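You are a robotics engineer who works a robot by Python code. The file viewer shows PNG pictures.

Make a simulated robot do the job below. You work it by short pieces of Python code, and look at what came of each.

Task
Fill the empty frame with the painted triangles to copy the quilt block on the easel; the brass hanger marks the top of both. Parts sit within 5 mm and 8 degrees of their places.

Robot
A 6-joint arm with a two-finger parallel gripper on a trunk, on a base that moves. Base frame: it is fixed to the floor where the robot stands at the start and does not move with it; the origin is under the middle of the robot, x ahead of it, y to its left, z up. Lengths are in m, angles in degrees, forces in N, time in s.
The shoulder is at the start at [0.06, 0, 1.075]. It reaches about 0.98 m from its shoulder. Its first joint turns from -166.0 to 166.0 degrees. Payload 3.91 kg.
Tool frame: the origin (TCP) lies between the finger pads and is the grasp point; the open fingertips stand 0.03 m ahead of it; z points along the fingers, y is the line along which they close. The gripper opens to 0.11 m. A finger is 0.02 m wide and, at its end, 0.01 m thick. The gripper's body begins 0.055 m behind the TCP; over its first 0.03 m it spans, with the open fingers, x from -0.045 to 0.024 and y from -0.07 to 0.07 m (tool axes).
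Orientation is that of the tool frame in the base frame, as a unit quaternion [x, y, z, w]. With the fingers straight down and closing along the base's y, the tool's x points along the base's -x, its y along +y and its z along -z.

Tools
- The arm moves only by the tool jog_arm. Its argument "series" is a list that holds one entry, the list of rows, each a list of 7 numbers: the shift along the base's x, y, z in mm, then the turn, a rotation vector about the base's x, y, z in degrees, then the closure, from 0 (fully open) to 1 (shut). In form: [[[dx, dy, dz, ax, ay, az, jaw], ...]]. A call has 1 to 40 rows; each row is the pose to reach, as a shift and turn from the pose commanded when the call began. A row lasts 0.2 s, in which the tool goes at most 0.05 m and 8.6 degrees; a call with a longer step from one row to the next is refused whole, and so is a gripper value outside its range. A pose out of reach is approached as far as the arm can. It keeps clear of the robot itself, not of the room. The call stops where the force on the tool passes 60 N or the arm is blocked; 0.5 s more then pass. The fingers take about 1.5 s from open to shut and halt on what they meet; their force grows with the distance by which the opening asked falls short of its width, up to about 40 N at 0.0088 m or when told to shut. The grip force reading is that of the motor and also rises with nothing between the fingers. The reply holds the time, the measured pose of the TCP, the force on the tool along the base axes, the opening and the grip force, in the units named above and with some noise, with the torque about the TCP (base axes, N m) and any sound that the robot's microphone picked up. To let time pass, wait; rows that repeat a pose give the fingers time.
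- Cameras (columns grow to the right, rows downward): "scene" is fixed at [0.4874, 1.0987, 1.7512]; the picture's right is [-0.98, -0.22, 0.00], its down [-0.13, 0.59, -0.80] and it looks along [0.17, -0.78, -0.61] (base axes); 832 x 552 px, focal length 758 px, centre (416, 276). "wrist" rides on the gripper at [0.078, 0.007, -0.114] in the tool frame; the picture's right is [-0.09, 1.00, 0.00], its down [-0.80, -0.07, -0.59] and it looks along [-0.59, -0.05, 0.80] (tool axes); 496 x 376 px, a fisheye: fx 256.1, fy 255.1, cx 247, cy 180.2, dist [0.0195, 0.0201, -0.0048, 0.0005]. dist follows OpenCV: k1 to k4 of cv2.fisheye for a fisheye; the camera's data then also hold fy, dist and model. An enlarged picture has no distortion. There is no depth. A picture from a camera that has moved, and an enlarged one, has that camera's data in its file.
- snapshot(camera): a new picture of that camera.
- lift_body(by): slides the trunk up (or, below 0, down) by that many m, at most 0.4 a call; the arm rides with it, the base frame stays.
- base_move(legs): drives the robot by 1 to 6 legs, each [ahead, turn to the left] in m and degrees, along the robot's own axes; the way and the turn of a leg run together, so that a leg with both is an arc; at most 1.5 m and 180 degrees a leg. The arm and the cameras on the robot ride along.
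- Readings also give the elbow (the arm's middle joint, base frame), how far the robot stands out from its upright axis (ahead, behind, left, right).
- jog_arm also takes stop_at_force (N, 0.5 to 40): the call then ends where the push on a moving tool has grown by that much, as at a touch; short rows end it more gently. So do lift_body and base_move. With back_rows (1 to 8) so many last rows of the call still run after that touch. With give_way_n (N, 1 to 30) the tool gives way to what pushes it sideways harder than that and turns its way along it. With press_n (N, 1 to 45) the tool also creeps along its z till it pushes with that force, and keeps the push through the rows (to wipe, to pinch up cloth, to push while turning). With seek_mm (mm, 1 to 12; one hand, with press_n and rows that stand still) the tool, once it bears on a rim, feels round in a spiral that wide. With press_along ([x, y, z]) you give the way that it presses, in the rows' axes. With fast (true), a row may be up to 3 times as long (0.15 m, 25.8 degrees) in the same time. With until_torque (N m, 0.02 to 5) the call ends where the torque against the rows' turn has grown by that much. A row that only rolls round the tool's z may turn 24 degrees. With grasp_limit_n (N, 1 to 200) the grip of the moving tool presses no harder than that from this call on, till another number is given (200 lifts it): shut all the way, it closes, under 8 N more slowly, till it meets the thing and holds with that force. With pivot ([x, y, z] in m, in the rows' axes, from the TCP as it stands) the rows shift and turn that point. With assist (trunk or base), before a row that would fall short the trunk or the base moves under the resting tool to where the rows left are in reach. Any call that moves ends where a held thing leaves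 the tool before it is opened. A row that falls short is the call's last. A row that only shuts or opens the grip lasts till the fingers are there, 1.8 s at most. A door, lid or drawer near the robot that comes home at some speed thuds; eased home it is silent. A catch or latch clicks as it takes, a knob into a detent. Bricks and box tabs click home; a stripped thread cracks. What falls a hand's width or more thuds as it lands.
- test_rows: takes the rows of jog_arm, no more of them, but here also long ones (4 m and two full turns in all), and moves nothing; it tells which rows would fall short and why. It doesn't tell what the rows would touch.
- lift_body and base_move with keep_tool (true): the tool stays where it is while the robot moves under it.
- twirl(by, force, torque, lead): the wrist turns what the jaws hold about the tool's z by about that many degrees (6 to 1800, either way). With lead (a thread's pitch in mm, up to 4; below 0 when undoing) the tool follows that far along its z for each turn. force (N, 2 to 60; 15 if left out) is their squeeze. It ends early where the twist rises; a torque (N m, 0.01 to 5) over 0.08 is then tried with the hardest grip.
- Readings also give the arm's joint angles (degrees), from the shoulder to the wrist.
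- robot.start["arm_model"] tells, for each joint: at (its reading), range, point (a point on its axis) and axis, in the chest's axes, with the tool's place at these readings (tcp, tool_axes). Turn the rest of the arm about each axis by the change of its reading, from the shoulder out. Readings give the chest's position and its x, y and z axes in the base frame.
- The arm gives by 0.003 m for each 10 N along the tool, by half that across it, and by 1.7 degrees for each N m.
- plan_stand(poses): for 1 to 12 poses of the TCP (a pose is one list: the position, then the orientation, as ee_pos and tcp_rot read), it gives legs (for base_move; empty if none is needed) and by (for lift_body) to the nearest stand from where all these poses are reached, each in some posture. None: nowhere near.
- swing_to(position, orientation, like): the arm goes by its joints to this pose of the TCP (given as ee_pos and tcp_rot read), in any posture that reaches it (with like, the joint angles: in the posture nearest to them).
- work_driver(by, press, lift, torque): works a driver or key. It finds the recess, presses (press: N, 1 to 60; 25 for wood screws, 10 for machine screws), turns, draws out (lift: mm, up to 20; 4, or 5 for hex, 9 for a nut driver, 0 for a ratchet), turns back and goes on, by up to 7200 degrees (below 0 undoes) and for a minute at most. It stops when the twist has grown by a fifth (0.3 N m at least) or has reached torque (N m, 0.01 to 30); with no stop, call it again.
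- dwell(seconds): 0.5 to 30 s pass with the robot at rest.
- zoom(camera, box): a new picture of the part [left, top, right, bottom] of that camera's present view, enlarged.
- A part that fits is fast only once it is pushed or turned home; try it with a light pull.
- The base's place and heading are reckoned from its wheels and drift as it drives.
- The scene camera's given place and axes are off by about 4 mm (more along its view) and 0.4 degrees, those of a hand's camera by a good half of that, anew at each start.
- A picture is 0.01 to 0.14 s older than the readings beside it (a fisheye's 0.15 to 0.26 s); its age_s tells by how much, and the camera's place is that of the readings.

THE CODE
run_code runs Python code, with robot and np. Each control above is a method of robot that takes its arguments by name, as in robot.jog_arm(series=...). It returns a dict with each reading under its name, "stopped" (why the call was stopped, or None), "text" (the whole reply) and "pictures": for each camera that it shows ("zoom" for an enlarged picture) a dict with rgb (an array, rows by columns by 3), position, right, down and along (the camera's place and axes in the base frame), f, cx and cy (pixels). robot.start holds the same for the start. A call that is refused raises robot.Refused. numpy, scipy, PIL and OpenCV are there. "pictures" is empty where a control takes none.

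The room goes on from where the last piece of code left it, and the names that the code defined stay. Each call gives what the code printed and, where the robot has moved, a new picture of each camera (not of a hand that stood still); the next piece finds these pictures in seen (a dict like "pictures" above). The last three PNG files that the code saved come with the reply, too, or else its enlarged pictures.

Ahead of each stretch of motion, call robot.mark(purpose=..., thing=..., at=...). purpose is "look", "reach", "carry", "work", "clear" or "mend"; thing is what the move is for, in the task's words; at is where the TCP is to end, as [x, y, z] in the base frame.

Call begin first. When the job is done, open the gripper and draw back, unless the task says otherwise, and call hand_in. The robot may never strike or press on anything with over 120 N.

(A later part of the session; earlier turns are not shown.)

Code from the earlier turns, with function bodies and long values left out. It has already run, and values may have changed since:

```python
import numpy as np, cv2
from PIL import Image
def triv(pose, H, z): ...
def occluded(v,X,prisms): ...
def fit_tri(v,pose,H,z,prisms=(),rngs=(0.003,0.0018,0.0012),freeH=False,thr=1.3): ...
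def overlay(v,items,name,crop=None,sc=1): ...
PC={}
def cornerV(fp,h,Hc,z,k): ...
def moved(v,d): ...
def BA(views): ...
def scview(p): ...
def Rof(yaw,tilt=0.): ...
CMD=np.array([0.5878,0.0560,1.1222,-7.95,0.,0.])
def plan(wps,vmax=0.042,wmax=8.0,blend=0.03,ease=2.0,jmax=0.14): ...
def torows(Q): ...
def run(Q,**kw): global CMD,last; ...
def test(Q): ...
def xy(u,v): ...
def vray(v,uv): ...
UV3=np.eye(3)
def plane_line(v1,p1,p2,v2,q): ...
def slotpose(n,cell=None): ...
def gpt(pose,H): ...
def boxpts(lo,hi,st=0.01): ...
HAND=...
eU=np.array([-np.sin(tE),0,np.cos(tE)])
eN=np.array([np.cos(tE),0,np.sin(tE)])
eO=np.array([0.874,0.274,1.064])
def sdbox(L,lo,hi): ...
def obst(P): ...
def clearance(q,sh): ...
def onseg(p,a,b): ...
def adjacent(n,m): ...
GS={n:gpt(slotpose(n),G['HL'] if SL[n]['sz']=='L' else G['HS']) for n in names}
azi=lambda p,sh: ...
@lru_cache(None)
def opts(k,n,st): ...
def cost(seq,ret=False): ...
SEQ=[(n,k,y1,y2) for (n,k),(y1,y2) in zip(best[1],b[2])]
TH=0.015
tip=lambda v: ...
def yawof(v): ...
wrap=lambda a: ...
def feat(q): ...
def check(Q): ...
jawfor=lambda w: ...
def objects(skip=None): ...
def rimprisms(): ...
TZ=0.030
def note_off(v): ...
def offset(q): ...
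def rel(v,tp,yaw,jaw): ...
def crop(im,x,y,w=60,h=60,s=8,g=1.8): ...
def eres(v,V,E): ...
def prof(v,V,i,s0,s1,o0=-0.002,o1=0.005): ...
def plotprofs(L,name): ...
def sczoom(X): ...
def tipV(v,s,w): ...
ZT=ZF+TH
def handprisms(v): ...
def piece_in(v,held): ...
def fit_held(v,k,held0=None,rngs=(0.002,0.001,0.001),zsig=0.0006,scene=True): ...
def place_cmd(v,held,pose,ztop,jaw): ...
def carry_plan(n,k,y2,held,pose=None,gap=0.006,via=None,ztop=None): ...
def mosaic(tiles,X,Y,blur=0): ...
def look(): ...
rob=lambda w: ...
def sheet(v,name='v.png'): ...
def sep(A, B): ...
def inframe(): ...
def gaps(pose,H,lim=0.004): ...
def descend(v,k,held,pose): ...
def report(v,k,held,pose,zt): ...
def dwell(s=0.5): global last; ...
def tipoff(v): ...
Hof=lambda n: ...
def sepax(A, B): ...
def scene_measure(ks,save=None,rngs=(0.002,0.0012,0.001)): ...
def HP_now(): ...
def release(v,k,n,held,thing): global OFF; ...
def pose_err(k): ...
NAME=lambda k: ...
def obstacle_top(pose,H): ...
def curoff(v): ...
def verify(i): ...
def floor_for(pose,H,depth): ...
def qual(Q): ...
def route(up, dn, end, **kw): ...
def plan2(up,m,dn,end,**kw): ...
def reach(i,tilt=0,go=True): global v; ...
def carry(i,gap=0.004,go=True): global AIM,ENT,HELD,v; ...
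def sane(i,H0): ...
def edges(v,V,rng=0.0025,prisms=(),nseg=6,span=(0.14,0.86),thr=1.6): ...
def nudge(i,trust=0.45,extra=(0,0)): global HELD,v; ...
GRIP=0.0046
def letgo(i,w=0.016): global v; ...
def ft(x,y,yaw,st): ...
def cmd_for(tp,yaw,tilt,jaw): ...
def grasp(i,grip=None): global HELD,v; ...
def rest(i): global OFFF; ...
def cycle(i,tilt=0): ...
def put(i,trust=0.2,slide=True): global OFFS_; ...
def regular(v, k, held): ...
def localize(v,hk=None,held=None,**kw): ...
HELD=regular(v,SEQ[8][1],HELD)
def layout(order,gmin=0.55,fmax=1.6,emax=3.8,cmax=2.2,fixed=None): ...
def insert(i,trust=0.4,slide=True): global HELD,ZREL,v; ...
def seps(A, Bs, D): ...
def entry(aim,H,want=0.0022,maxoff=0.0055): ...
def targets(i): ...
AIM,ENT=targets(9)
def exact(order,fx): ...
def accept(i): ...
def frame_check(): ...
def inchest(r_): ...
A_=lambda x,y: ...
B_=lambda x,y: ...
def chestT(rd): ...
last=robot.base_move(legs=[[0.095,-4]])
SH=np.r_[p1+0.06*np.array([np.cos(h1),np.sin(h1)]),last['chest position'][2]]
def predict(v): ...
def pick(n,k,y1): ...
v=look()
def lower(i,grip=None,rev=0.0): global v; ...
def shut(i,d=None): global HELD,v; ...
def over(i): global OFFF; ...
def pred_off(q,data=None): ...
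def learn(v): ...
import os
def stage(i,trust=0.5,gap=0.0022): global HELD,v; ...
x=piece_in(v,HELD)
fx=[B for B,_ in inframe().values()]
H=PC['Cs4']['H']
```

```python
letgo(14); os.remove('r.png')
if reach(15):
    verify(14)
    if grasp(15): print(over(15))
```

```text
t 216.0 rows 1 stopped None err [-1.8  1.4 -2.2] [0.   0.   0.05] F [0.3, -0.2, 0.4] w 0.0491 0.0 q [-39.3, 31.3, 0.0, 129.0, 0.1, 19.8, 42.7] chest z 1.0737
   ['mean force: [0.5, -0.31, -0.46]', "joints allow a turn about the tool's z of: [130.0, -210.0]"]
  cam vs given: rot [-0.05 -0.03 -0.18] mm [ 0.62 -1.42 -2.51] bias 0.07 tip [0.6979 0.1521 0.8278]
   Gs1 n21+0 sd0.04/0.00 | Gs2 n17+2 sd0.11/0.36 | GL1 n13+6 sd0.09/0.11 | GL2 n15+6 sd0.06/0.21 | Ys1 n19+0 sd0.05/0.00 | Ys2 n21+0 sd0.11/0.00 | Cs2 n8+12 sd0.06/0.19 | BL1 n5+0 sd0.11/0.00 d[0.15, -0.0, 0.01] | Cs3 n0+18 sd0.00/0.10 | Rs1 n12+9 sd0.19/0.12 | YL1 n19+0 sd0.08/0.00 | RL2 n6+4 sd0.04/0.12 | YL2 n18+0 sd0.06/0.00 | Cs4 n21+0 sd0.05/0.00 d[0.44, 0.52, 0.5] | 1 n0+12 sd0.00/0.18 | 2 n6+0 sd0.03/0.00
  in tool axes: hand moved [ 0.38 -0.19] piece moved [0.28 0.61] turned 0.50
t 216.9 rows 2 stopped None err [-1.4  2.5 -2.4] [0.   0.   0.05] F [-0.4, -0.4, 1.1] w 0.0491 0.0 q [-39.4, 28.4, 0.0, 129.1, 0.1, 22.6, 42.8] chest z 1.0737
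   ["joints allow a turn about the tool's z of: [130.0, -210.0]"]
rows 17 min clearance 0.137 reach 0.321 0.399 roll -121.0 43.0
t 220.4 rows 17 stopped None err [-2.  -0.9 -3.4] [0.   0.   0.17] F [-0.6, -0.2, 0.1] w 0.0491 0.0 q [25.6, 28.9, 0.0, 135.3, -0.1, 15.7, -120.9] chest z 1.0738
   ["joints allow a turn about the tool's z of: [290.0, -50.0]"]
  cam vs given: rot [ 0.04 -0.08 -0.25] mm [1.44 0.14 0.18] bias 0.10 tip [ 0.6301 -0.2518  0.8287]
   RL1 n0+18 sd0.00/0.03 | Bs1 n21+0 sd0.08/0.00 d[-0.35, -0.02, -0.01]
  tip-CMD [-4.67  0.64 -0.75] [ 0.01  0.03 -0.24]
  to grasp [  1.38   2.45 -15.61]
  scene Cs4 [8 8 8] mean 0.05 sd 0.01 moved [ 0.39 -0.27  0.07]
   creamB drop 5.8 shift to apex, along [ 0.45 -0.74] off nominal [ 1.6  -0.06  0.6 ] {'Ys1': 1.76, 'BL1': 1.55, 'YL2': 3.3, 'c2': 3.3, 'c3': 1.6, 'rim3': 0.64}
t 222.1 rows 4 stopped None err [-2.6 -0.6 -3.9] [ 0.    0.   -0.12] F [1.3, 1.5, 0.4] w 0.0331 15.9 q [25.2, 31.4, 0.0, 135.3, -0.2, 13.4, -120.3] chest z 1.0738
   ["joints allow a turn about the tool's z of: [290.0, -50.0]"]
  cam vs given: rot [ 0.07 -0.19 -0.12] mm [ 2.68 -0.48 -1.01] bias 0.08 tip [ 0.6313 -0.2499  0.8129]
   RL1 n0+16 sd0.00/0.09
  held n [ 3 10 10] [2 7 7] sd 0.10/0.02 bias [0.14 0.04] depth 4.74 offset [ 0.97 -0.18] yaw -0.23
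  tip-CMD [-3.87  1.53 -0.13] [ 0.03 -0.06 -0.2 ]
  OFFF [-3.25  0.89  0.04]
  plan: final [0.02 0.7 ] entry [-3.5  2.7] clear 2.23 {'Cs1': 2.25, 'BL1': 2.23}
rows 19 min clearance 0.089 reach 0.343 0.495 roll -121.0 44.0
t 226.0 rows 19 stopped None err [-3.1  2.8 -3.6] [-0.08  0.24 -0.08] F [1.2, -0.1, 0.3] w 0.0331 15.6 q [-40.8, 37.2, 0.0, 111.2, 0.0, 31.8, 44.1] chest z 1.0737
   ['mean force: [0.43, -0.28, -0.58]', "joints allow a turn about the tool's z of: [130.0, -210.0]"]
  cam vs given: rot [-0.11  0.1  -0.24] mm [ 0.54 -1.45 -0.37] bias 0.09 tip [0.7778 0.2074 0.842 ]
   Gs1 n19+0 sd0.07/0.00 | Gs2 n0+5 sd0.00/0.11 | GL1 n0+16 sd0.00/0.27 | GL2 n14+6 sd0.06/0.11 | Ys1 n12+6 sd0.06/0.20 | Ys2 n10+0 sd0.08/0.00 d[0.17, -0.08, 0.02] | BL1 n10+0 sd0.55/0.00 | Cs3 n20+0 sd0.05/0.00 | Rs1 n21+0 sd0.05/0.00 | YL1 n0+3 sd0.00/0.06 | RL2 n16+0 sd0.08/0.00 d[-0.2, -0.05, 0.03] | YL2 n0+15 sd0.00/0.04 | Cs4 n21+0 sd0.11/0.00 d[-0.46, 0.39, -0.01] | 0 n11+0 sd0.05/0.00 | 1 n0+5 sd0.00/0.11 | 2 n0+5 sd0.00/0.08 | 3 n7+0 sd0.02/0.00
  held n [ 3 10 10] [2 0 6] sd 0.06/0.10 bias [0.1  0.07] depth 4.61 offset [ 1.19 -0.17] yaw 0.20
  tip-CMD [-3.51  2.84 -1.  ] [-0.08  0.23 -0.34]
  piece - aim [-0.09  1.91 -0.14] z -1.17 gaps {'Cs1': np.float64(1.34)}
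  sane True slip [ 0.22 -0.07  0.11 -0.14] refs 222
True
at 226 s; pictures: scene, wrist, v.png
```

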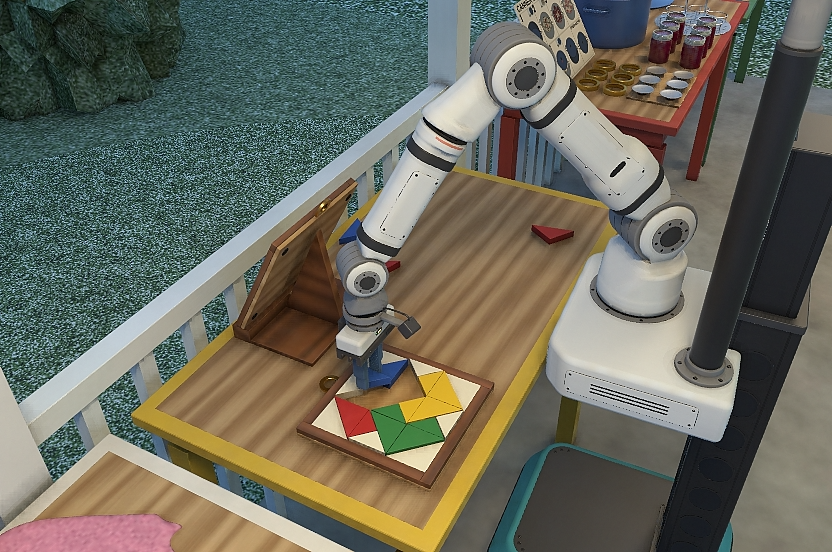

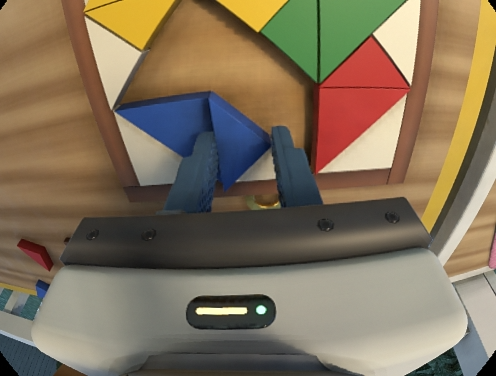

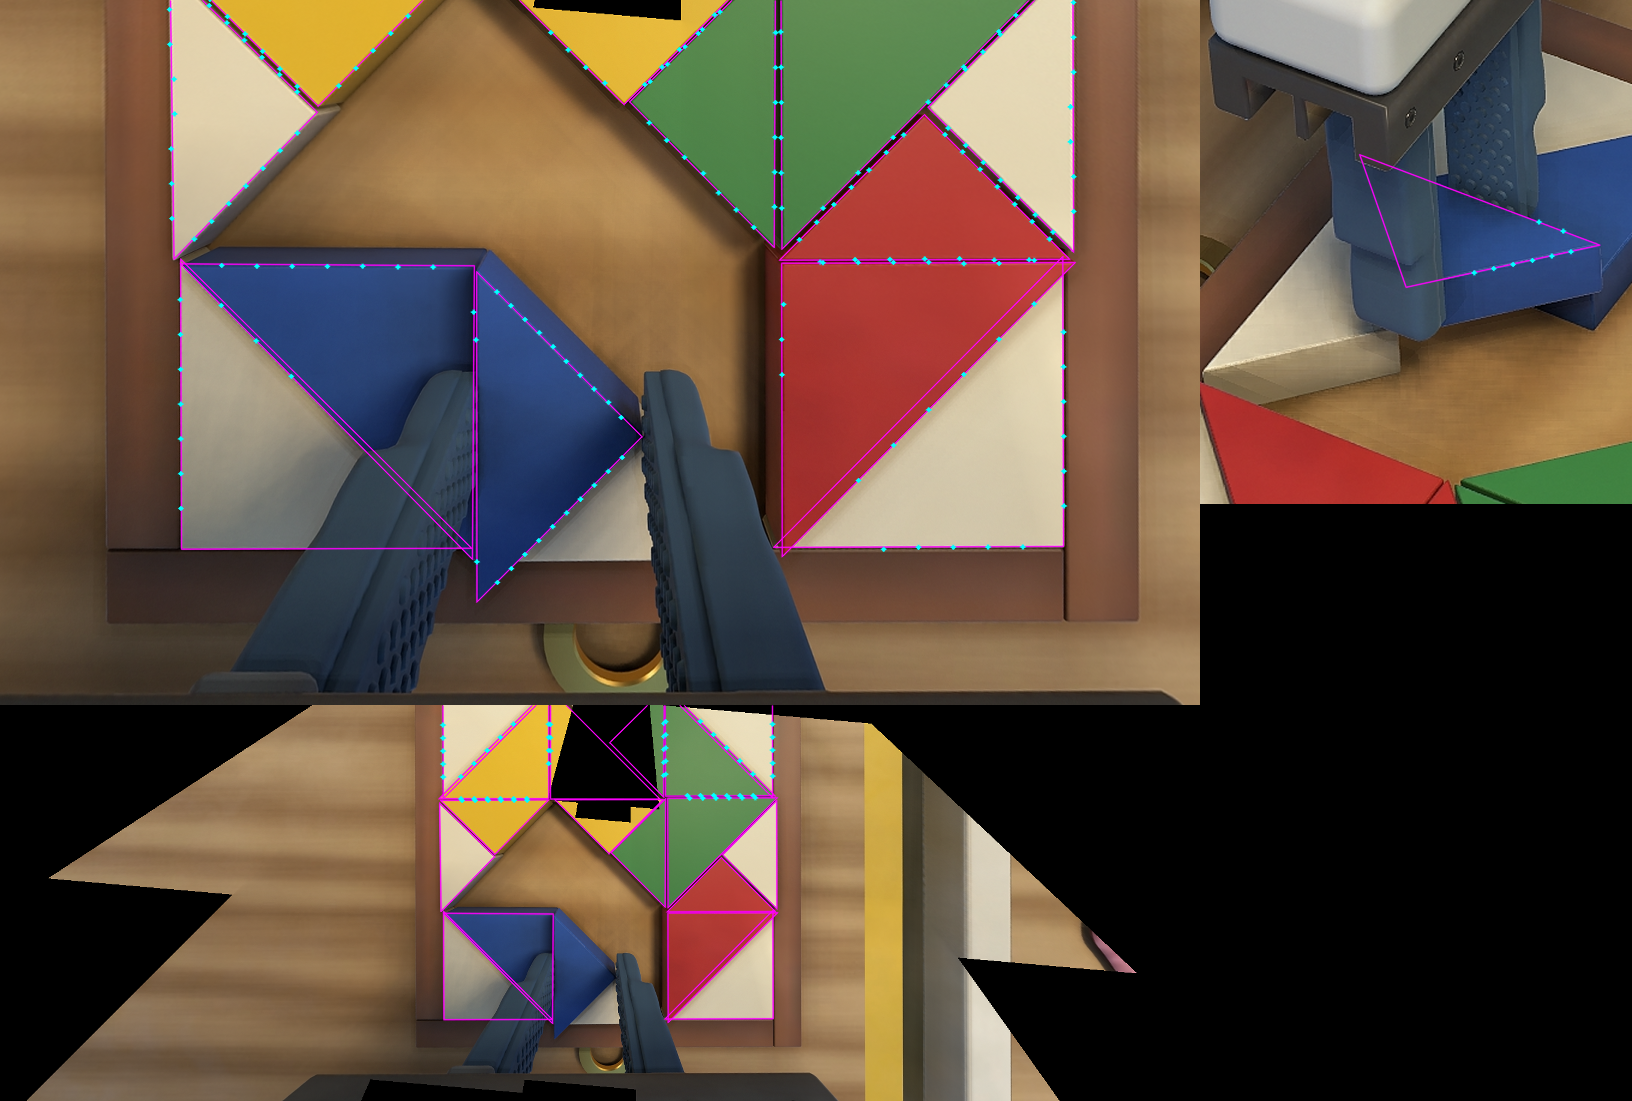

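```python
learn(v); st,e,cm=put(15,trust=0.35)
```

```text
expected [-3.27  1.07 -0.15]
  drop 5.8 move [ -0.11  -0.75 -13.58   0.14]
t 228.0 rows 9 stopped None err [-0.9  1.  -3.3] [-0.2   0.26 -0.21] F [0.4, -0.6, -0.3] w 0.0331 15.7 q [-39.9, 38.9, 0.0, 110.9, 0.0, 30.4, 43.3] chest z 1.0737
   ['mean force: [0.31, -0.08, -0.12]', "joints allow a turn about the tool's z of: [130.0, -210.0]"]
  cam vs given: rot [ 0.   0.1 -0.3] mm [ 1.12 -1.31 -1.8 ] bias 0.06 tip [0.7823 0.2015 0.8282]
   Gs1 n17+1 sd0.04/0.35 | Gs2 n0+5 sd0.00/0.12 | GL1 n0+12 sd0.00/0.40 | GL2 n12+6 sd0.03/0.03 | Ys1 n8+10 sd0.13/0.11 | Ys2 n6+0 sd0.02/0.00 | BL1 n10+0 sd0.47/0.00 d[0.31, -0.14, 0.03] | Cs3 n17+2 sd0.10/0.25 | Rs1 n21+0 sd0.05/0.00 | YL1 n0+3 sd0.00/0.05 | RL2 n18+0 sd0.06/0.00 | YL2 n0+13 sd0.00/0.03 | Cs4 n18+2 sd0.05/0.68 | 0 n12+0 sd0.03/0.00 | 1 n0+3 sd0.00/0.21 | 2 n0+4 sd0.00/0.10 | 3 n7+0 sd0.04/0.00
  held n [ 3 10 10] [2 0 6] sd 0.08/0.13 bias [0.08 0.04] depth 4.78 offset [ 1.09 -0.23] yaw 0.20
  tip-CMD [-2.45  0.45 -1.23] [-0.05  0.28 -0.46]
  piece - aim [ 0.77 -1.23 -0.11] z -0.61 gaps {'Cs1': np.float64(0.44), 'BL1': np.float64(-0.36), 'c3': np.float64(1.3), 'rim0': np.float64(0.63)}
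  later clearances sideLB 1.36 sideLR 2.00 midR 1.93 midB 1.80 | squeezed []
at 228 s; pictures: scene, wrist, v.png
```

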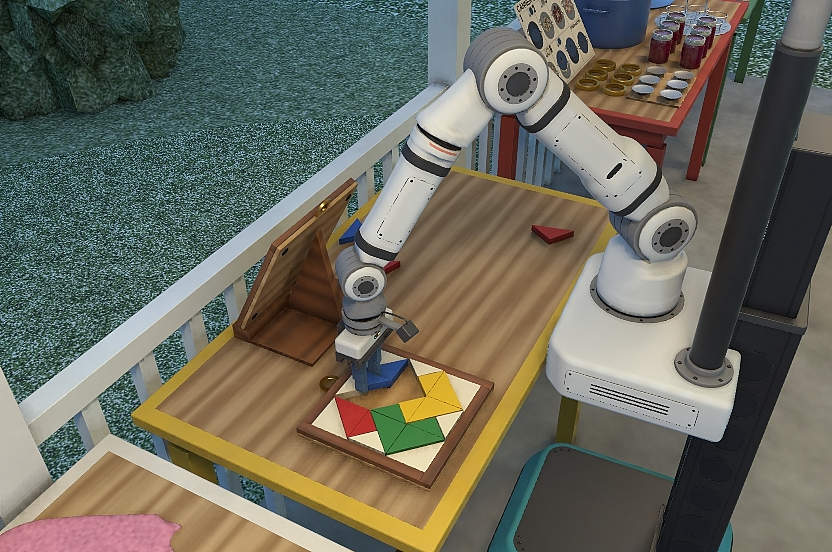

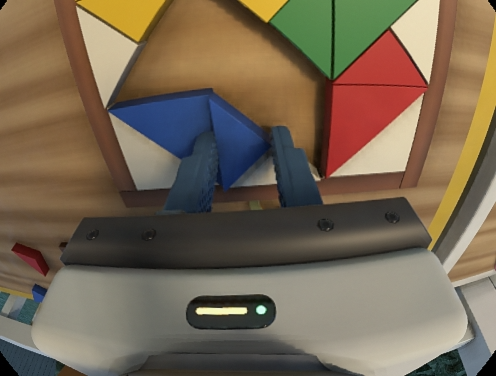

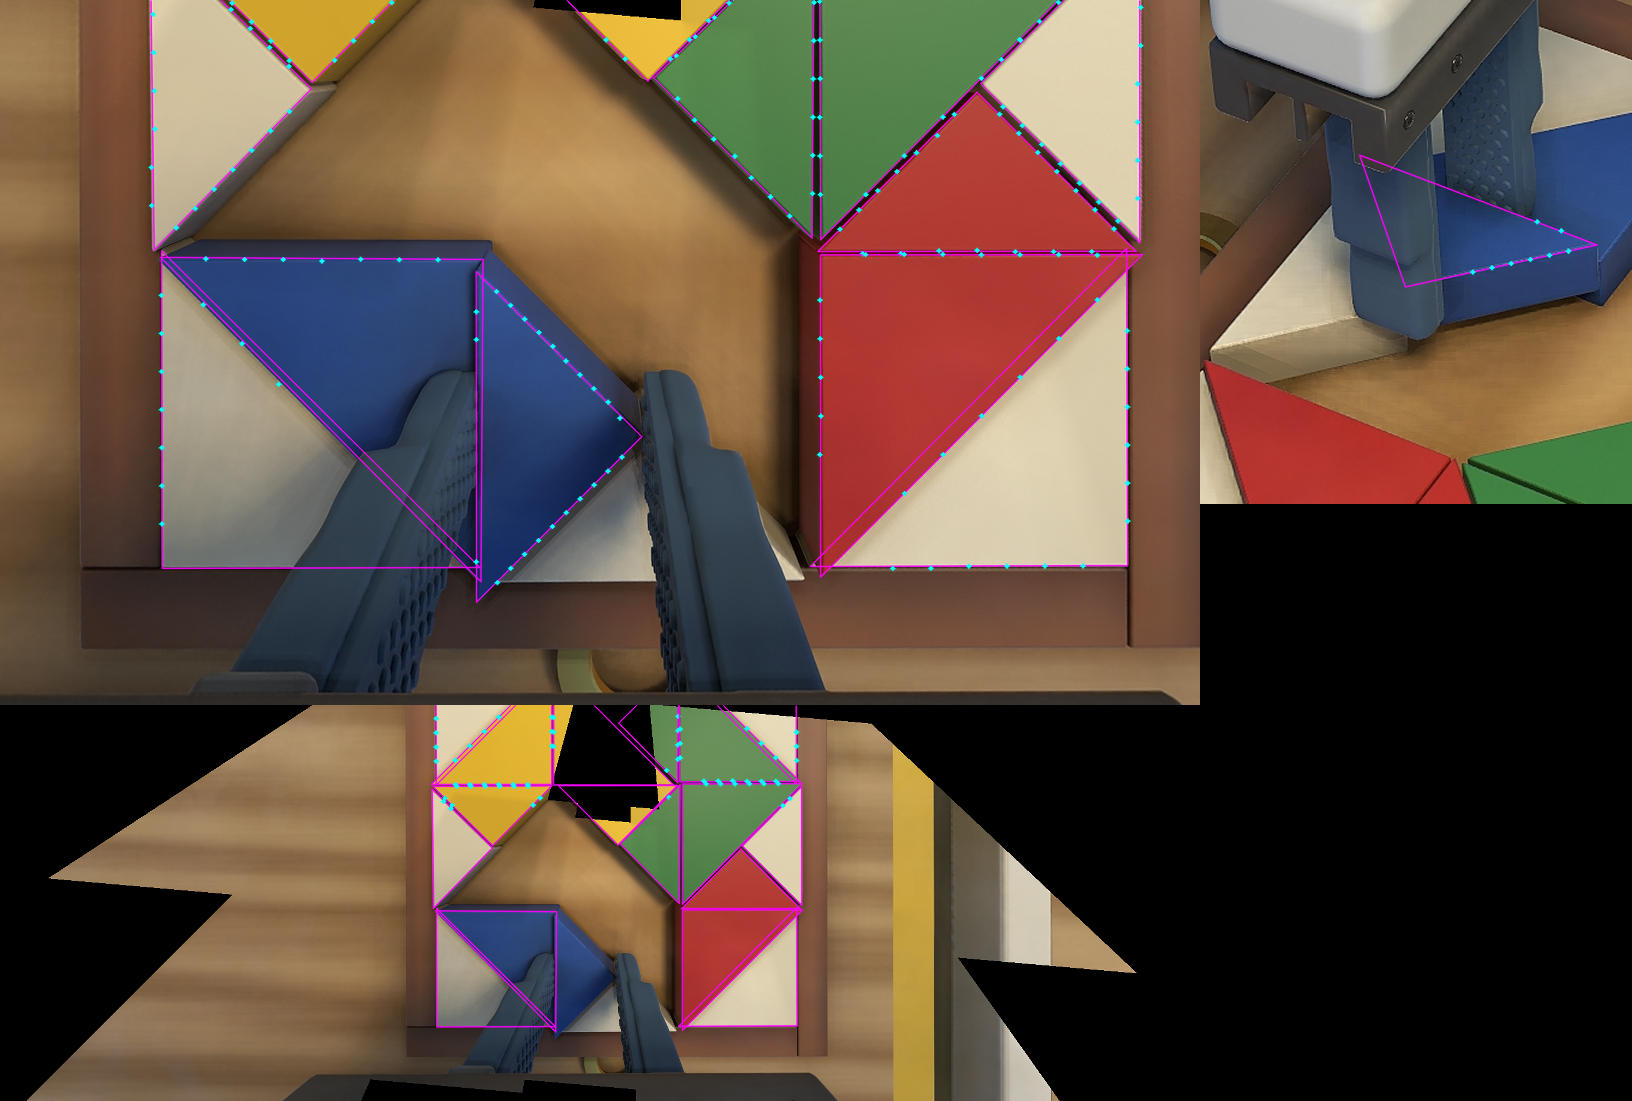

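```python
letgo(15); os.remove('r.png')
pc=PC['BL2']; y1=SEQ[16][2]
for tl in (0,-5,5):
    q=cmd_for(np.r_[gpt(pc['pose'],pc['H']),pc['z']-GRIP],y1,tl,0.6); q2=q.copy(); q2[:3]+=pred_off(q)
    P=HAND@Rof(*q2[3:5]).as_matrix().T+q2[:3]; j=obst(P).argmin()
    print(tl,np.round(clearance(q2,SH),4),np.round(clearance(q2+[0,0,0.05,0,0,0],SH),4),'nearest hand point',HAND[j].round(3),'uvz',(P[j]@UV3).round(3))
reach(16,go=False)
print(HAND.min(0),HAND.max(0))
```

```text
t 228.8 rows 1 stopped None err [-1.4  0.  -2.5] [-0.2   0.26 -0.21] F [0.6, 0.1, -0.3] w 0.0487 0.1 q [-39.9, 38.8, 0.0, 110.9, 0.0, 30.5, 43.3] chest z 1.0737
   ['mean force: [-0.31, -0.08, 0.21]', "joints allow a turn about the tool's z of: [130.0, -210.0]"]
  cam vs given: rot [-0.12  0.07 -0.29] mm [ 2.18 -1.82 -1.25] bias 0.07 tip [0.7824 0.2017 0.829 ]
   Gs1 n17+1 sd0.04/0.35 | Cs1 n11+0 sd0.04/0.00 d[0.06, 0.15, 0.3] | Gs2 n0+5 sd0.00/0.15 | GL1 n0+12 sd0.00/0.41 | GL2 n12+6 sd0.03/0.15 | Ys1 n8+10 sd0.08/0.21 | Ys2 n6+0 sd0.03/0.00 | BL1 n17+0 sd0.08/0.00 d[0.22, -0.4, 0.27] | Cs3 n17+2 sd0.13/0.22 | Rs1 n21+0 sd0.03/0.00 | Bs1 n21+0 sd0.07/0.00 d[-0.49, 0.35, -0.01] | YL1 n0+3 sd0.00/0.03 | RL2 n15+0 sd0.06/0.00 | YL2 n0+13 sd0.00/0.02 | Cs4 n18+2 sd0.10/0.59 | 0 n10+0 sd0.02/0.00 | 1 n0+3 sd0.00/0.03 | 2 n0+4 sd0.00/0.17 | 3 n5+0 sd0.04/0.00
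  in tool axes: hand moved [0.06 0.19] piece moved [-0.56  0.21] turned -0.01
t 229.8 rows 2 stopped None err [-1.   1.7 -3.4] [-0.2   0.26 -0.21] F [0.1, 0.2, 0.0] w 0.0487 0.0 q [-39.9, 36.5, 0.0, 111.1, 0.0, 32.6, 43.3] chest z 1.0737
   ["joints allow a turn about the tool's z of: [130.0, -210.0]"]
0 [0.0093 0.6386] [0.015  0.6383] nearest hand point [ 0.025 -0.07  -0.064] uvz [ 1.049 -0.03   0.907]
-5 [0.0084 0.6435] [0.0147 0.6432] nearest hand point [ 0.025 -0.07  -0.075] uvz [ 1.05  -0.039  0.916]
5 [0.0101 0.6344] [0.015  0.6341] nearest hand point [ 0.025 -0.07  -0.052] uvz [ 1.048 -0.023  0.897]
rows 18 min clearance 0.004 reach 0.461 0.642 roll -103.0 43.0
[-0.047 -0.07  -0.145] [ 0.105  0.07  -0.052]
at 230 s; pictures: scene, wrist, 1456_zoom.png, 1457_zoom.png, 1458_zoom.png
```

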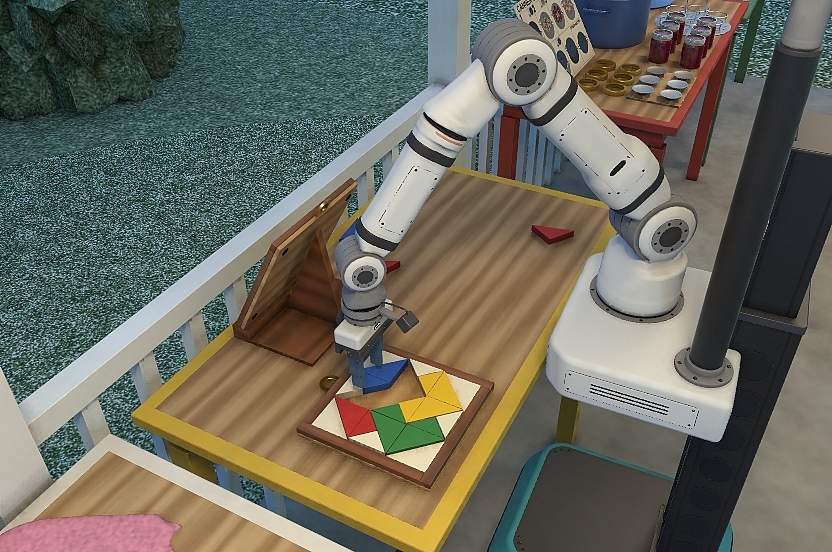

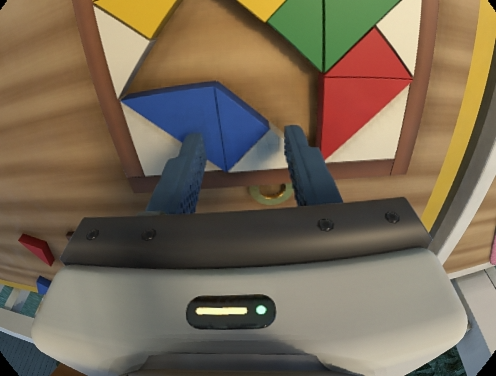

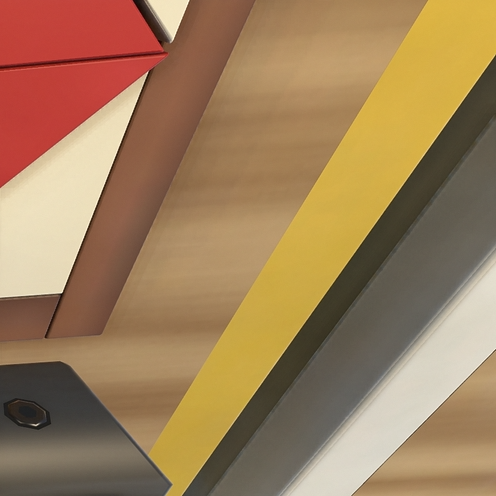

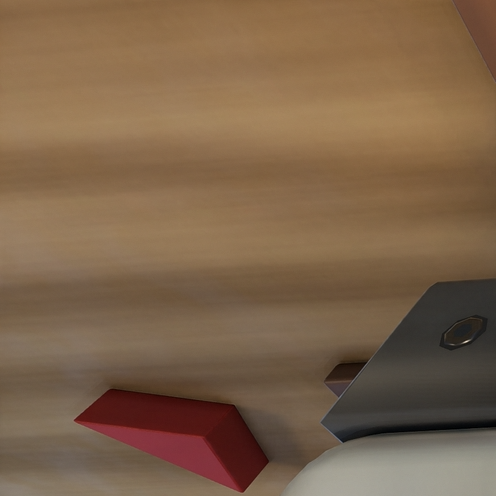

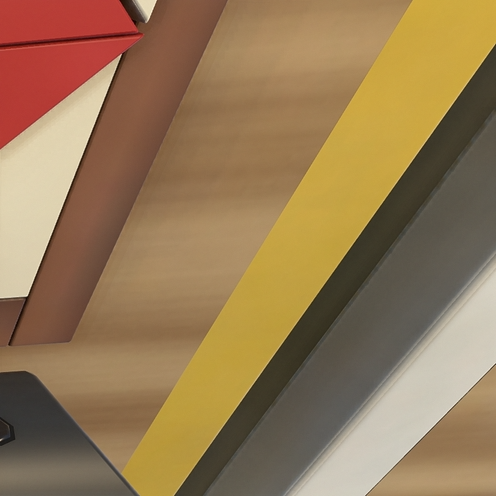

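```python
def reach(i,tilt=0,go=True,short=(0,0,0)):
    global v
    n,k,y1,y2=SEQ[i]; pc=PC[k]; yaw=y1+(np.degrees(pc['pose'][2])-y1)%180-90
    hov=cmd_for(np.r_[gpt(pc['pose'],pc['H']),pc['z']+0.012],yaw,tilt,jawfor(pc['H']+0.016)); at=[*map(float,hov[:2]),float(hov[2]-0.017)]; hov[:3]+=short
    up=CMD.copy(); up[2]=max(CMD[2]+0.005,ZT+TZ+0.04); dn=hov.copy(); dn[2]=ZT+TZ+0.04
    Q=route(up,dn,hov,blend=0.03,ease=2.5); Q=np.vstack([Q,Q[-1]])
    if not check(Q) or not go: return False
    robot.mark(purpose='reach',thing=NAME(k),at=at)
    run(Q); v=look(); PC[k]['sig']=0.0004; localize(v); tipoff(v)
    d=(np.r_[gpt(pc['pose'],pc['H']),pc['z']-GRIP]-tip(v)+short)*1000; print('  to grasp',d.round(2)); sheet(v); return abs(d[:2]).max()<5 and abs(d[2]+17)<3
ok=reach(16,short=-0.018*UV3[:,0]+[0,0,0.006]); print(ok); verify(15)
z=robot.zoom(camera='scene',box=[290,130,430,270])['pictures']['zoom']; Image.fromarray(z['rgb']).save('s.png')
```

```text
rows 18 min clearance 0.023 reach 0.42 0.624 roll -103.0 43.0
t 233.8 rows 18 stopped None err [-1.7 -0.6 -3.3] [-0.3   0.35 -0.2 ] F [0.3, -0.1, 0.0] w 0.0637 0.0 q [9.9, 50.9, 0.0, 83.2, -0.4, 46.0, -102.4] chest z 1.0737
   ["joints allow a turn about the tool's z of: [270.0, -70.0]"]
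  cam vs given: rot [-0.04 -0.04 -0.15] mm [ 1.57  0.12 -1.58] bias 0.13 tip [ 0.9217 -0.265   0.8345]
   BL2 n17+0 sd0.02/0.00 d[-0.17, -0.01, 0.16]
  tip-CMD [-3.62  1.05 -1.5 ] [-0.15  0.1  -0.28]
  to grasp [ -0.67   0.28 -15.42]
True
  scene Bs1 [8 8 8] mean 0.05 sd 0.05 moved [ 0.11  0.37 -0.24]
   sideSB drop 5.2 shift to apex, along [0.59 0.56] off nominal [ 0.41  0.19 -0.36] {'Cs1': 0.32, 'BL1': 0.72, 'c3': 2.01, 'rim0': 1.18}
at 234 s; pictures: scene, wrist, v.png, s.png
```

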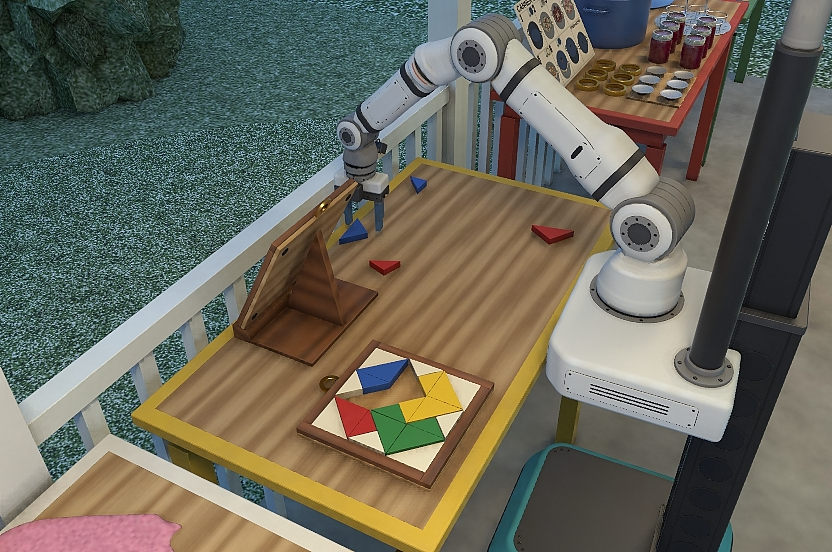

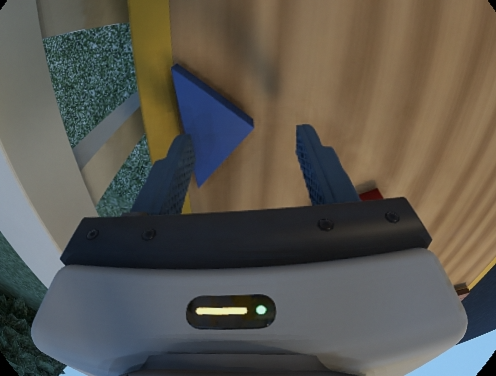

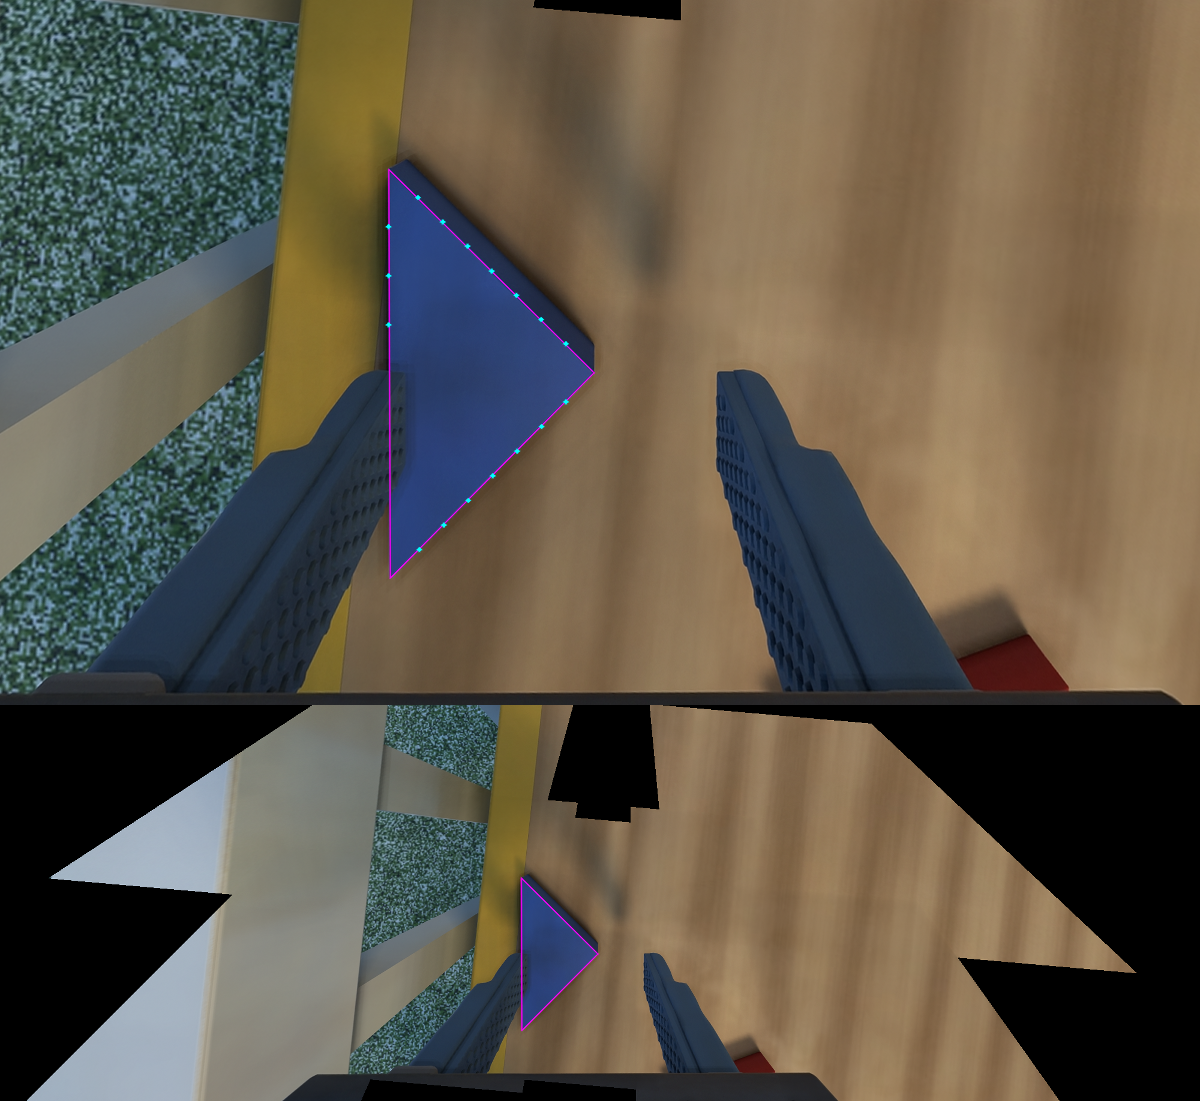

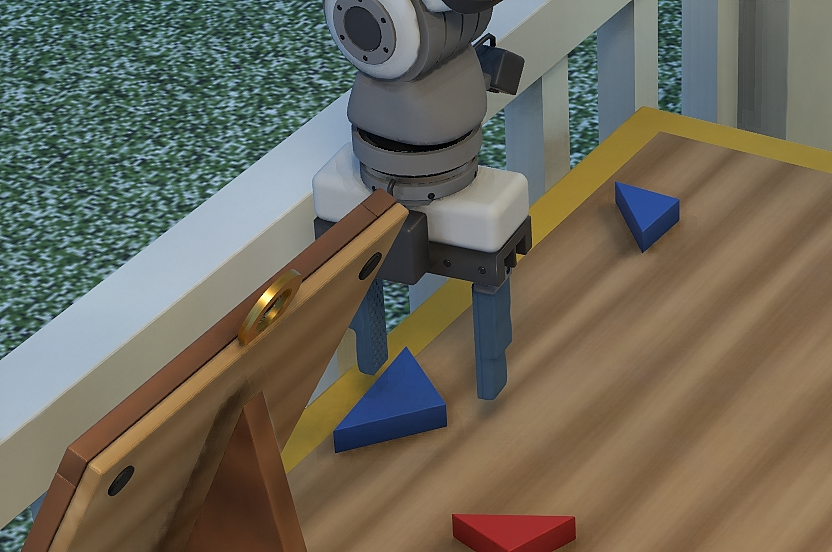

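```python
sv=scview(z)
def uzray(view,px):
    d=view['R']@np.array([(px[0]-view['cx'])/view['f'],(px[1]-view['cy'])/view['f'],1]); return (view['t']@UV3)[[0,2]],(d@UV3)[[0,2]]
for a_,b_ in (((386.7,91.7),(0,442)),((326.7,658),(310,195)),((360,350),(150,322))):
    o1,d1=uzray(v['wide'],a_); o2,d2=uzray(sv,b_); s=np.linalg.solve(np.c_[d1,-d2],o2-o1); print('rail edge u,z',(o1+s[0]*d1).round(4))
print('tip uvz',(tip(v)@UV3).round(4))
```

```text
rail edge u,z [1.0681 0.9017]
rail edge u,z [1.0618 0.9061]
rail edge u,z [1.0665 0.9027]
tip uvz [ 0.9589 -0.0131  0.8345]
at 234 s; pictures: none, as the robot has not moved
```

```python
def grasp_in(i):
    global v,HELD
    n,k,y1,y2=SEQ[i]; pc=PC[k]; y0=yawof(v); yaw=y0+(np.degrees(pc['pose'][2])-y0)%180-90
    gq=rel(v,np.r_[gpt(pc['pose'],pc['H']),pc['z']-GRIP],yaw,jawfor(pc['H']+0.010)); gq[:3]+=(curoff(v)-pred_off(gq))*[0.5,0.5,0.6]
    w=gq.copy(); w[2]+=0.016; w[5]=CMD[5]
    Q=plan([w,gq],vmax=0.009,ease=1,blend=0.006); run(np.vstack([Q,np.r_[gq[:5],jawfor(pc['H']-0.004)]]))
    v=look(); pc['sig']=0.001; HELD=localize(v,k,None,ontable=True,hsig=(0.0015,0.00005)); tipoff(v); learn(v); pc['where']='hand'; sheet(v)
    return last['grasp_force']>6 and abs(last['gripper_width']-pc['H'])<0.0025 and piece_in(v,HELD)[3]-tip(v)[2]>0.003
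print(pred_off(CMD)*1000)
ok=grasp_in(16); print(ok)
OFFF=pred_off([*GS[SEQ[16][0]],0,SEQ[16][3]]); carry(16,gap=0.005,go=False)
```

```text
[-4.05905215  1.45474988 -0.30354221]
t 235.5 rows 6 stopped None err [-1.1 -0.  -1.8] [0.01 0.16 0.11] F [0.4, 0.3, 0.2] w 0.048 16.1 q [9.8, 54.9, 0.0, 78.8, -0.2, 46.4, -102.9] chest z 1.0737
   ["joints allow a turn about the tool's z of: [270.0, -70.0]"]
  cam vs given: rot [-0.01 -0.02 -0.15] mm [ 0.54 -0.02 -0.76] bias 0.08 tip [ 0.9387 -0.2692  0.8134]
   
  held n [ 5 10 10] [4 7 4] sd 0.02/0.03 bias [0.15 0.05] depth 4.23 offset [-0.19 -0.02] yaw -0.16
  tip-CMD [-3.47  1.43 -0.43] [-0.13  0.05 -0.17]
True
  plan: final [ 1.32 -0.96] entry [-0.3  2.7] clear 1.55 {'Ys1': 2.95, 'Ys2': 1.6, 'BL1': 1.55, 'Bs1': 2.0, 'YL1': 1.88, 'YL2': 3.65, 'Cs4': 1.66, 'c3': 3.28, 'rim3': 3.55}
rows 25 min clearance 0.003 reach 0.431 0.642 roll -103.0 90.0
at 236 s; pictures: scene, wrist, v.png
```

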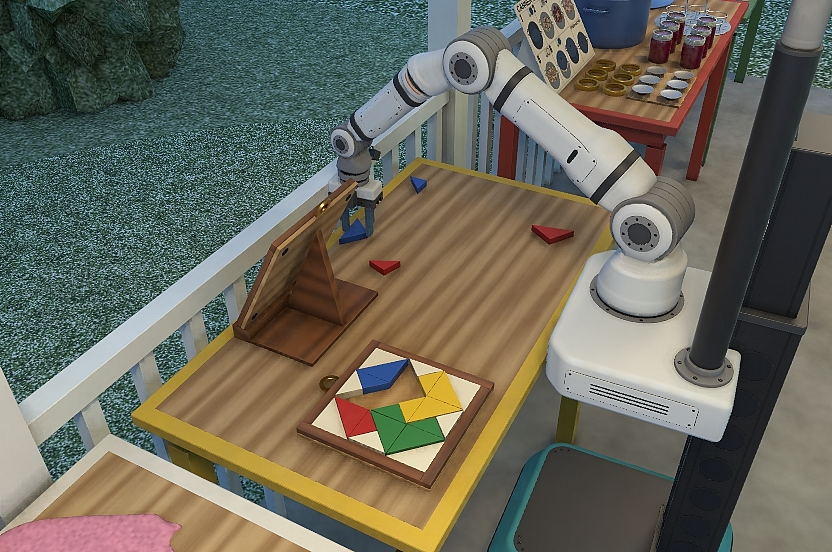

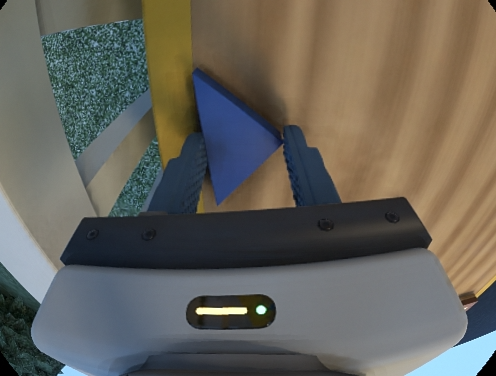

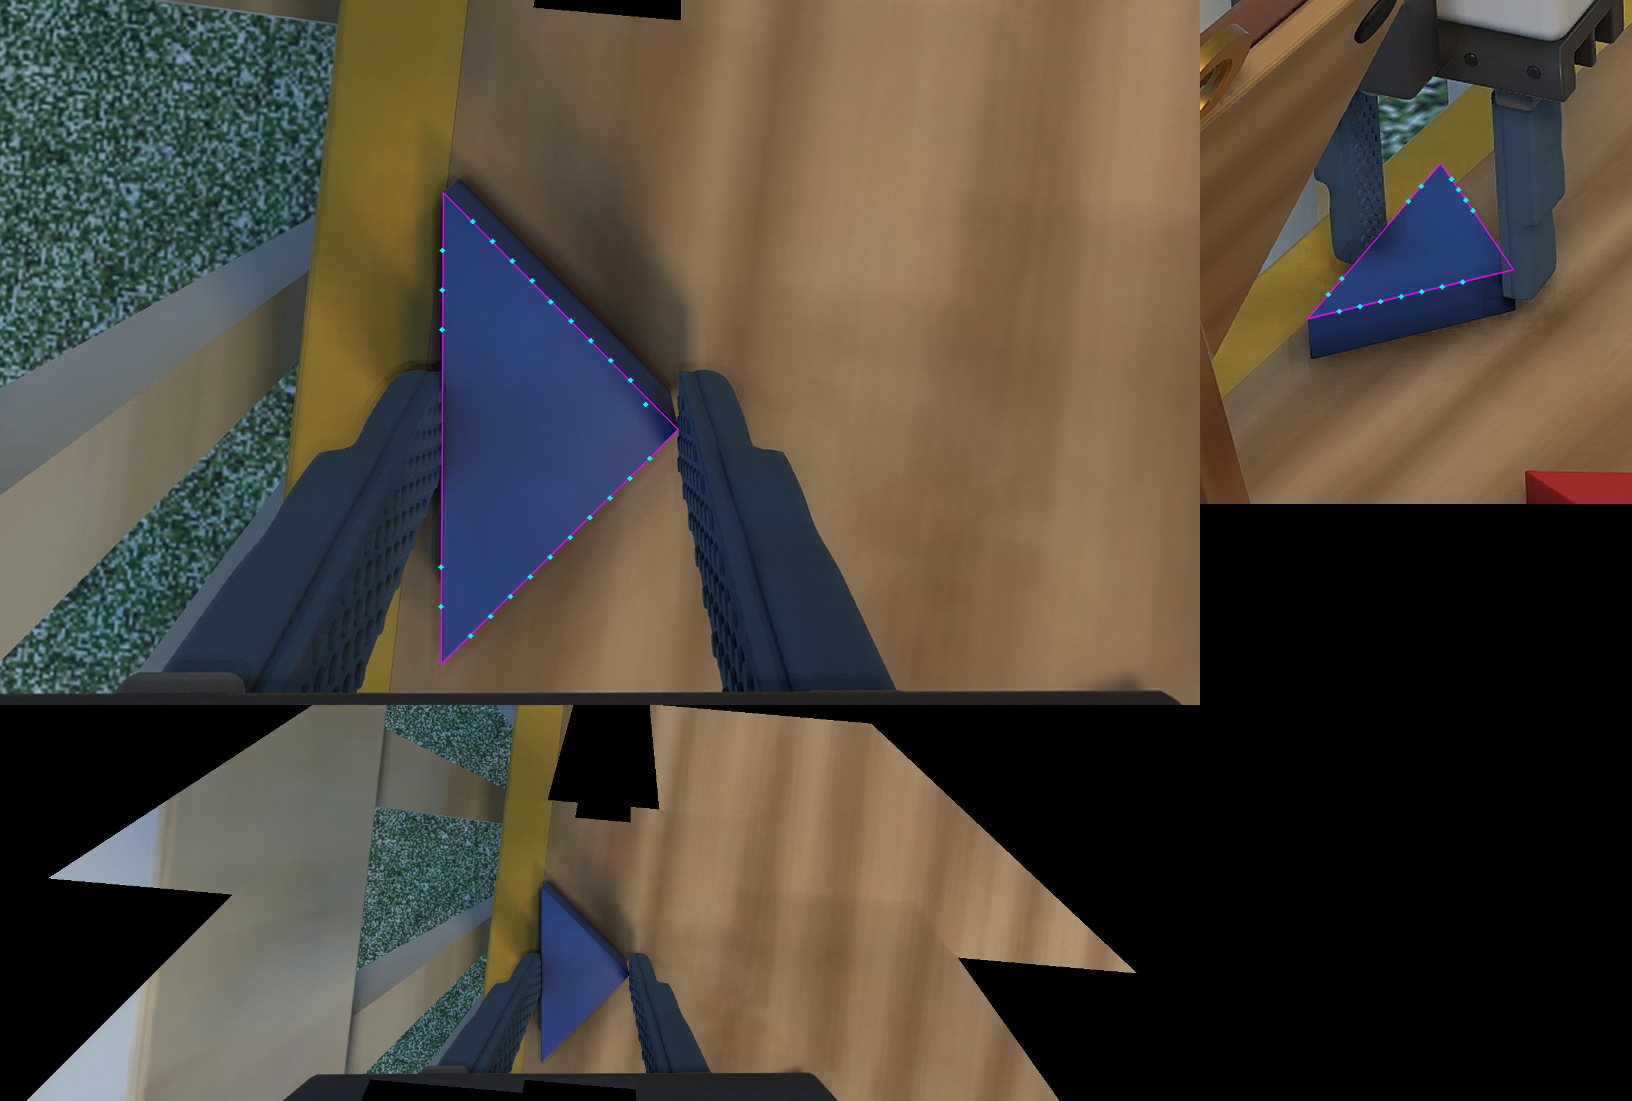

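```python
def obst(P):
    W=P@UV3; L=(W-eO)@np.array([eU,[0,1,0],eN]).T
    return np.min([sdbox(L,[-.245,-.123,-.017],[0,.123,.005]),sdbox(L,[0,-.02,-.017],[.032,.02,-.01]),sdbox(W,[.82,.268,.8],[1,.282,.9]),sdbox(W,[.85,.268,.8],[.93,.282,1.03]),sdbox(W,[1.065,-2,0],[1.15,2,.908])],axis=0)
def route(up,dn,end,**kw):
    best=None; c0=clearance(CMD,SH)[0]; c1=clearance(end,SH)[0]
    for bow in (0,0.03,-0.03,0.06,-0.06,0.09,0.12,0.16):
        for fr in ((0.5,) if bow==0 else (0.5,0.33,0.67)):
            m=up+(dn-up)*fr; m[:2]-=bow*UV3[:2,0]
            Q=plan([up,dn,end],**kw) if bow==0 else plan2(up,m,dn,end,**kw); C=np.array([clearance(q,SH) for q in Q])
            need=np.minimum(0.035,np.minimum(c0+0.2*np.linalg.norm(Q[:,:2]-CMD[:2],axis=1),c1+0.2*np.linalg.norm(Q[:,:2]-end[:2],axis=1))-0.003)
            s=(C[:,0]-need).min(); okr=C[:,1].min()>0.315 and C[:,1].max()<0.762
            if s>=0 and okr: print('  bow',bow,fr,'clear',(C[:,0]*1000).round().astype(int)); return Q
            if okr and (best is None or s>best[0]): best=(s,Q,C)
    print('  best effort',(best[2][:,0]*1000).round().astype(int)); return best[1]
carry(16,gap=0.005,go=False)
```

```text
plan: final [ 1.32 -0.96] entry [-0.3  2.7] clear 1.55 {'Ys1': 2.95, 'Ys2': 1.6, 'BL1': 1.55, 'Bs1': 2.0, 'YL1': 1.88, 'YL2': 3.65, 'Cs4': 1.66, 'c3': 3.28, 'rim3': 3.55}
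  bow 0.09 0.33 clear [ 12  18  35  74  76  58  47  45  47  56  70  83  85  85  87  93  99 108
 117 129 139 140 139]
rows 25 min clearance 0.012 reach 0.403 0.642 roll -103.0 90.0
at 236 s; pictures: none, as the robot has not moved
```

```python
scene_measure(['BL1','Cs4','Ys1','Ys2','Bs1','Cs1']); frame_check()
print(over(16))
```

```text
scene BL1 [8 8 8] mean -0.01 sd 0.04 moved [-0.08 -0.18 -0.04]
  scene Cs4 [8 8 8] mean 0.05 sd 0.01 moved [ 0.51 -0.45 -0.05]
  scene Ys1 [8 8 8] mean 0.07 sd 0.01 moved [ 0.22 -0.11 -0.05]
  scene Ys2 [8 8 8] mean 0.00 sd 0.02 moved [ 0.09  0.22 -0.2 ]
  scene Bs1 [8 8 8] mean 0.06 sd 0.05 moved [-0.   -0.   -0.01]
  scene Cs1 [8 8 8] mean 0.07 sd 0.03 moved [0.05 0.15 0.01]
  frame moved [0.01 0.   0.01] [12, 12, 12, 10]
  OFFF [-3.26  1.26 -0.07]
  plan: final [ 1.36 -0.64] entry [-0.3  2.7] clear 1.56 {'Ys1': 3.02, 'Ys2': 1.56, 'BL1': 1.56, 'Bs1': 2.05, 'YL1': 1.83, 'YL2': 3.84, 'Cs4': 1.66, 'c3': 3.55, 'rim3': 3.88}
  bow 0.09 0.33 clear [ 12  18  35  74  76  58  47  45  47  56  70  83  85  85  88  93 100 108
 118 129 140 140 139]
rows 25 min clearance 0.012 reach 0.403 0.642 roll -103.0 90.0
t 240.6 rows 25 stopped None err [-3.3 -0.4 -2.6] [ 0.23  0.4  -0.19] F [0.4, 0.1, -0.7] w 0.048 16.0 q [-41.2, 31.9, 0.0, 122.6, 0.9, 25.6, 88.9] chest z 1.0738
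   ['mean force: [0.23, 0.28, -0.55]', "joints allow a turn about the tool's z of: [80.0, -260.0]"]
  cam vs given: rot [ 0.03  0.1  -0.33] mm [ 0.16 -0.55 -1.44] bias 0.08 tip [0.7221 0.1825 0.8436]
   Gs1 n18+0 sd0.03/0.00 | Cs1 n17+0 sd0.08/0.00 d[-0.07, -0.31, -0.05] | Gs2 n0+4 sd0.00/0.50 | GL1 n0+4 sd0.00/0.25 | GL2 n9+6 sd0.05/0.23 | Ys1 n9+0 sd0.04/0.00 d[-0.65, 0.13, -0.07] | Ys2 n17+0 sd0.07/0.00 d[-0.13, -0.04, -0.09] | Cs2 n0+17 sd0.00/0.17 | Cs3 n0+18 sd0.00/0.07 | Rs1 n14+6 sd0.17/0.35 | Bs1 n7+0 sd0.05/0.00 d[0.17, -0.1, -0.0] | YL1 n12+2 sd0.07/0.14 | RL2 n21+0 sd0.06/0.00 | YL2 n20+0 sd0.10/0.00 | 0 n12+0 sd0.02/0.00 | 2 n12+0 sd0.11/0.00
  held n [ 5 10 10] [2 2 8] sd 0.08/0.32 bias [0.14 0.04] depth 4.31 offset [-0.02 -0.16] yaw -0.09
  tip-CMD [-4.96  0.08 -0.01] [ 0.28  0.25 -0.48]
  piece - aim [-1.74 -1.22 -0.37] z 0.13 gaps {'Ys1': np.float64(1.44), 'Ys2': np.float64(2.0), 'BL1': np.float64(3.01), 'Bs1': np.float64(3.19), 'YL1': np.float64(0.88), 'YL2': np.float64(1.9), 'Cs4': np.float64(-0.77), 'c3': np.float64(3.35), 'rim3': np.float64(2.02)}
  sane True slip [ 0.02 -0.17  0.02  0.06] refs 225
True
at 241 s; pictures: scene, wrist, v.png
```

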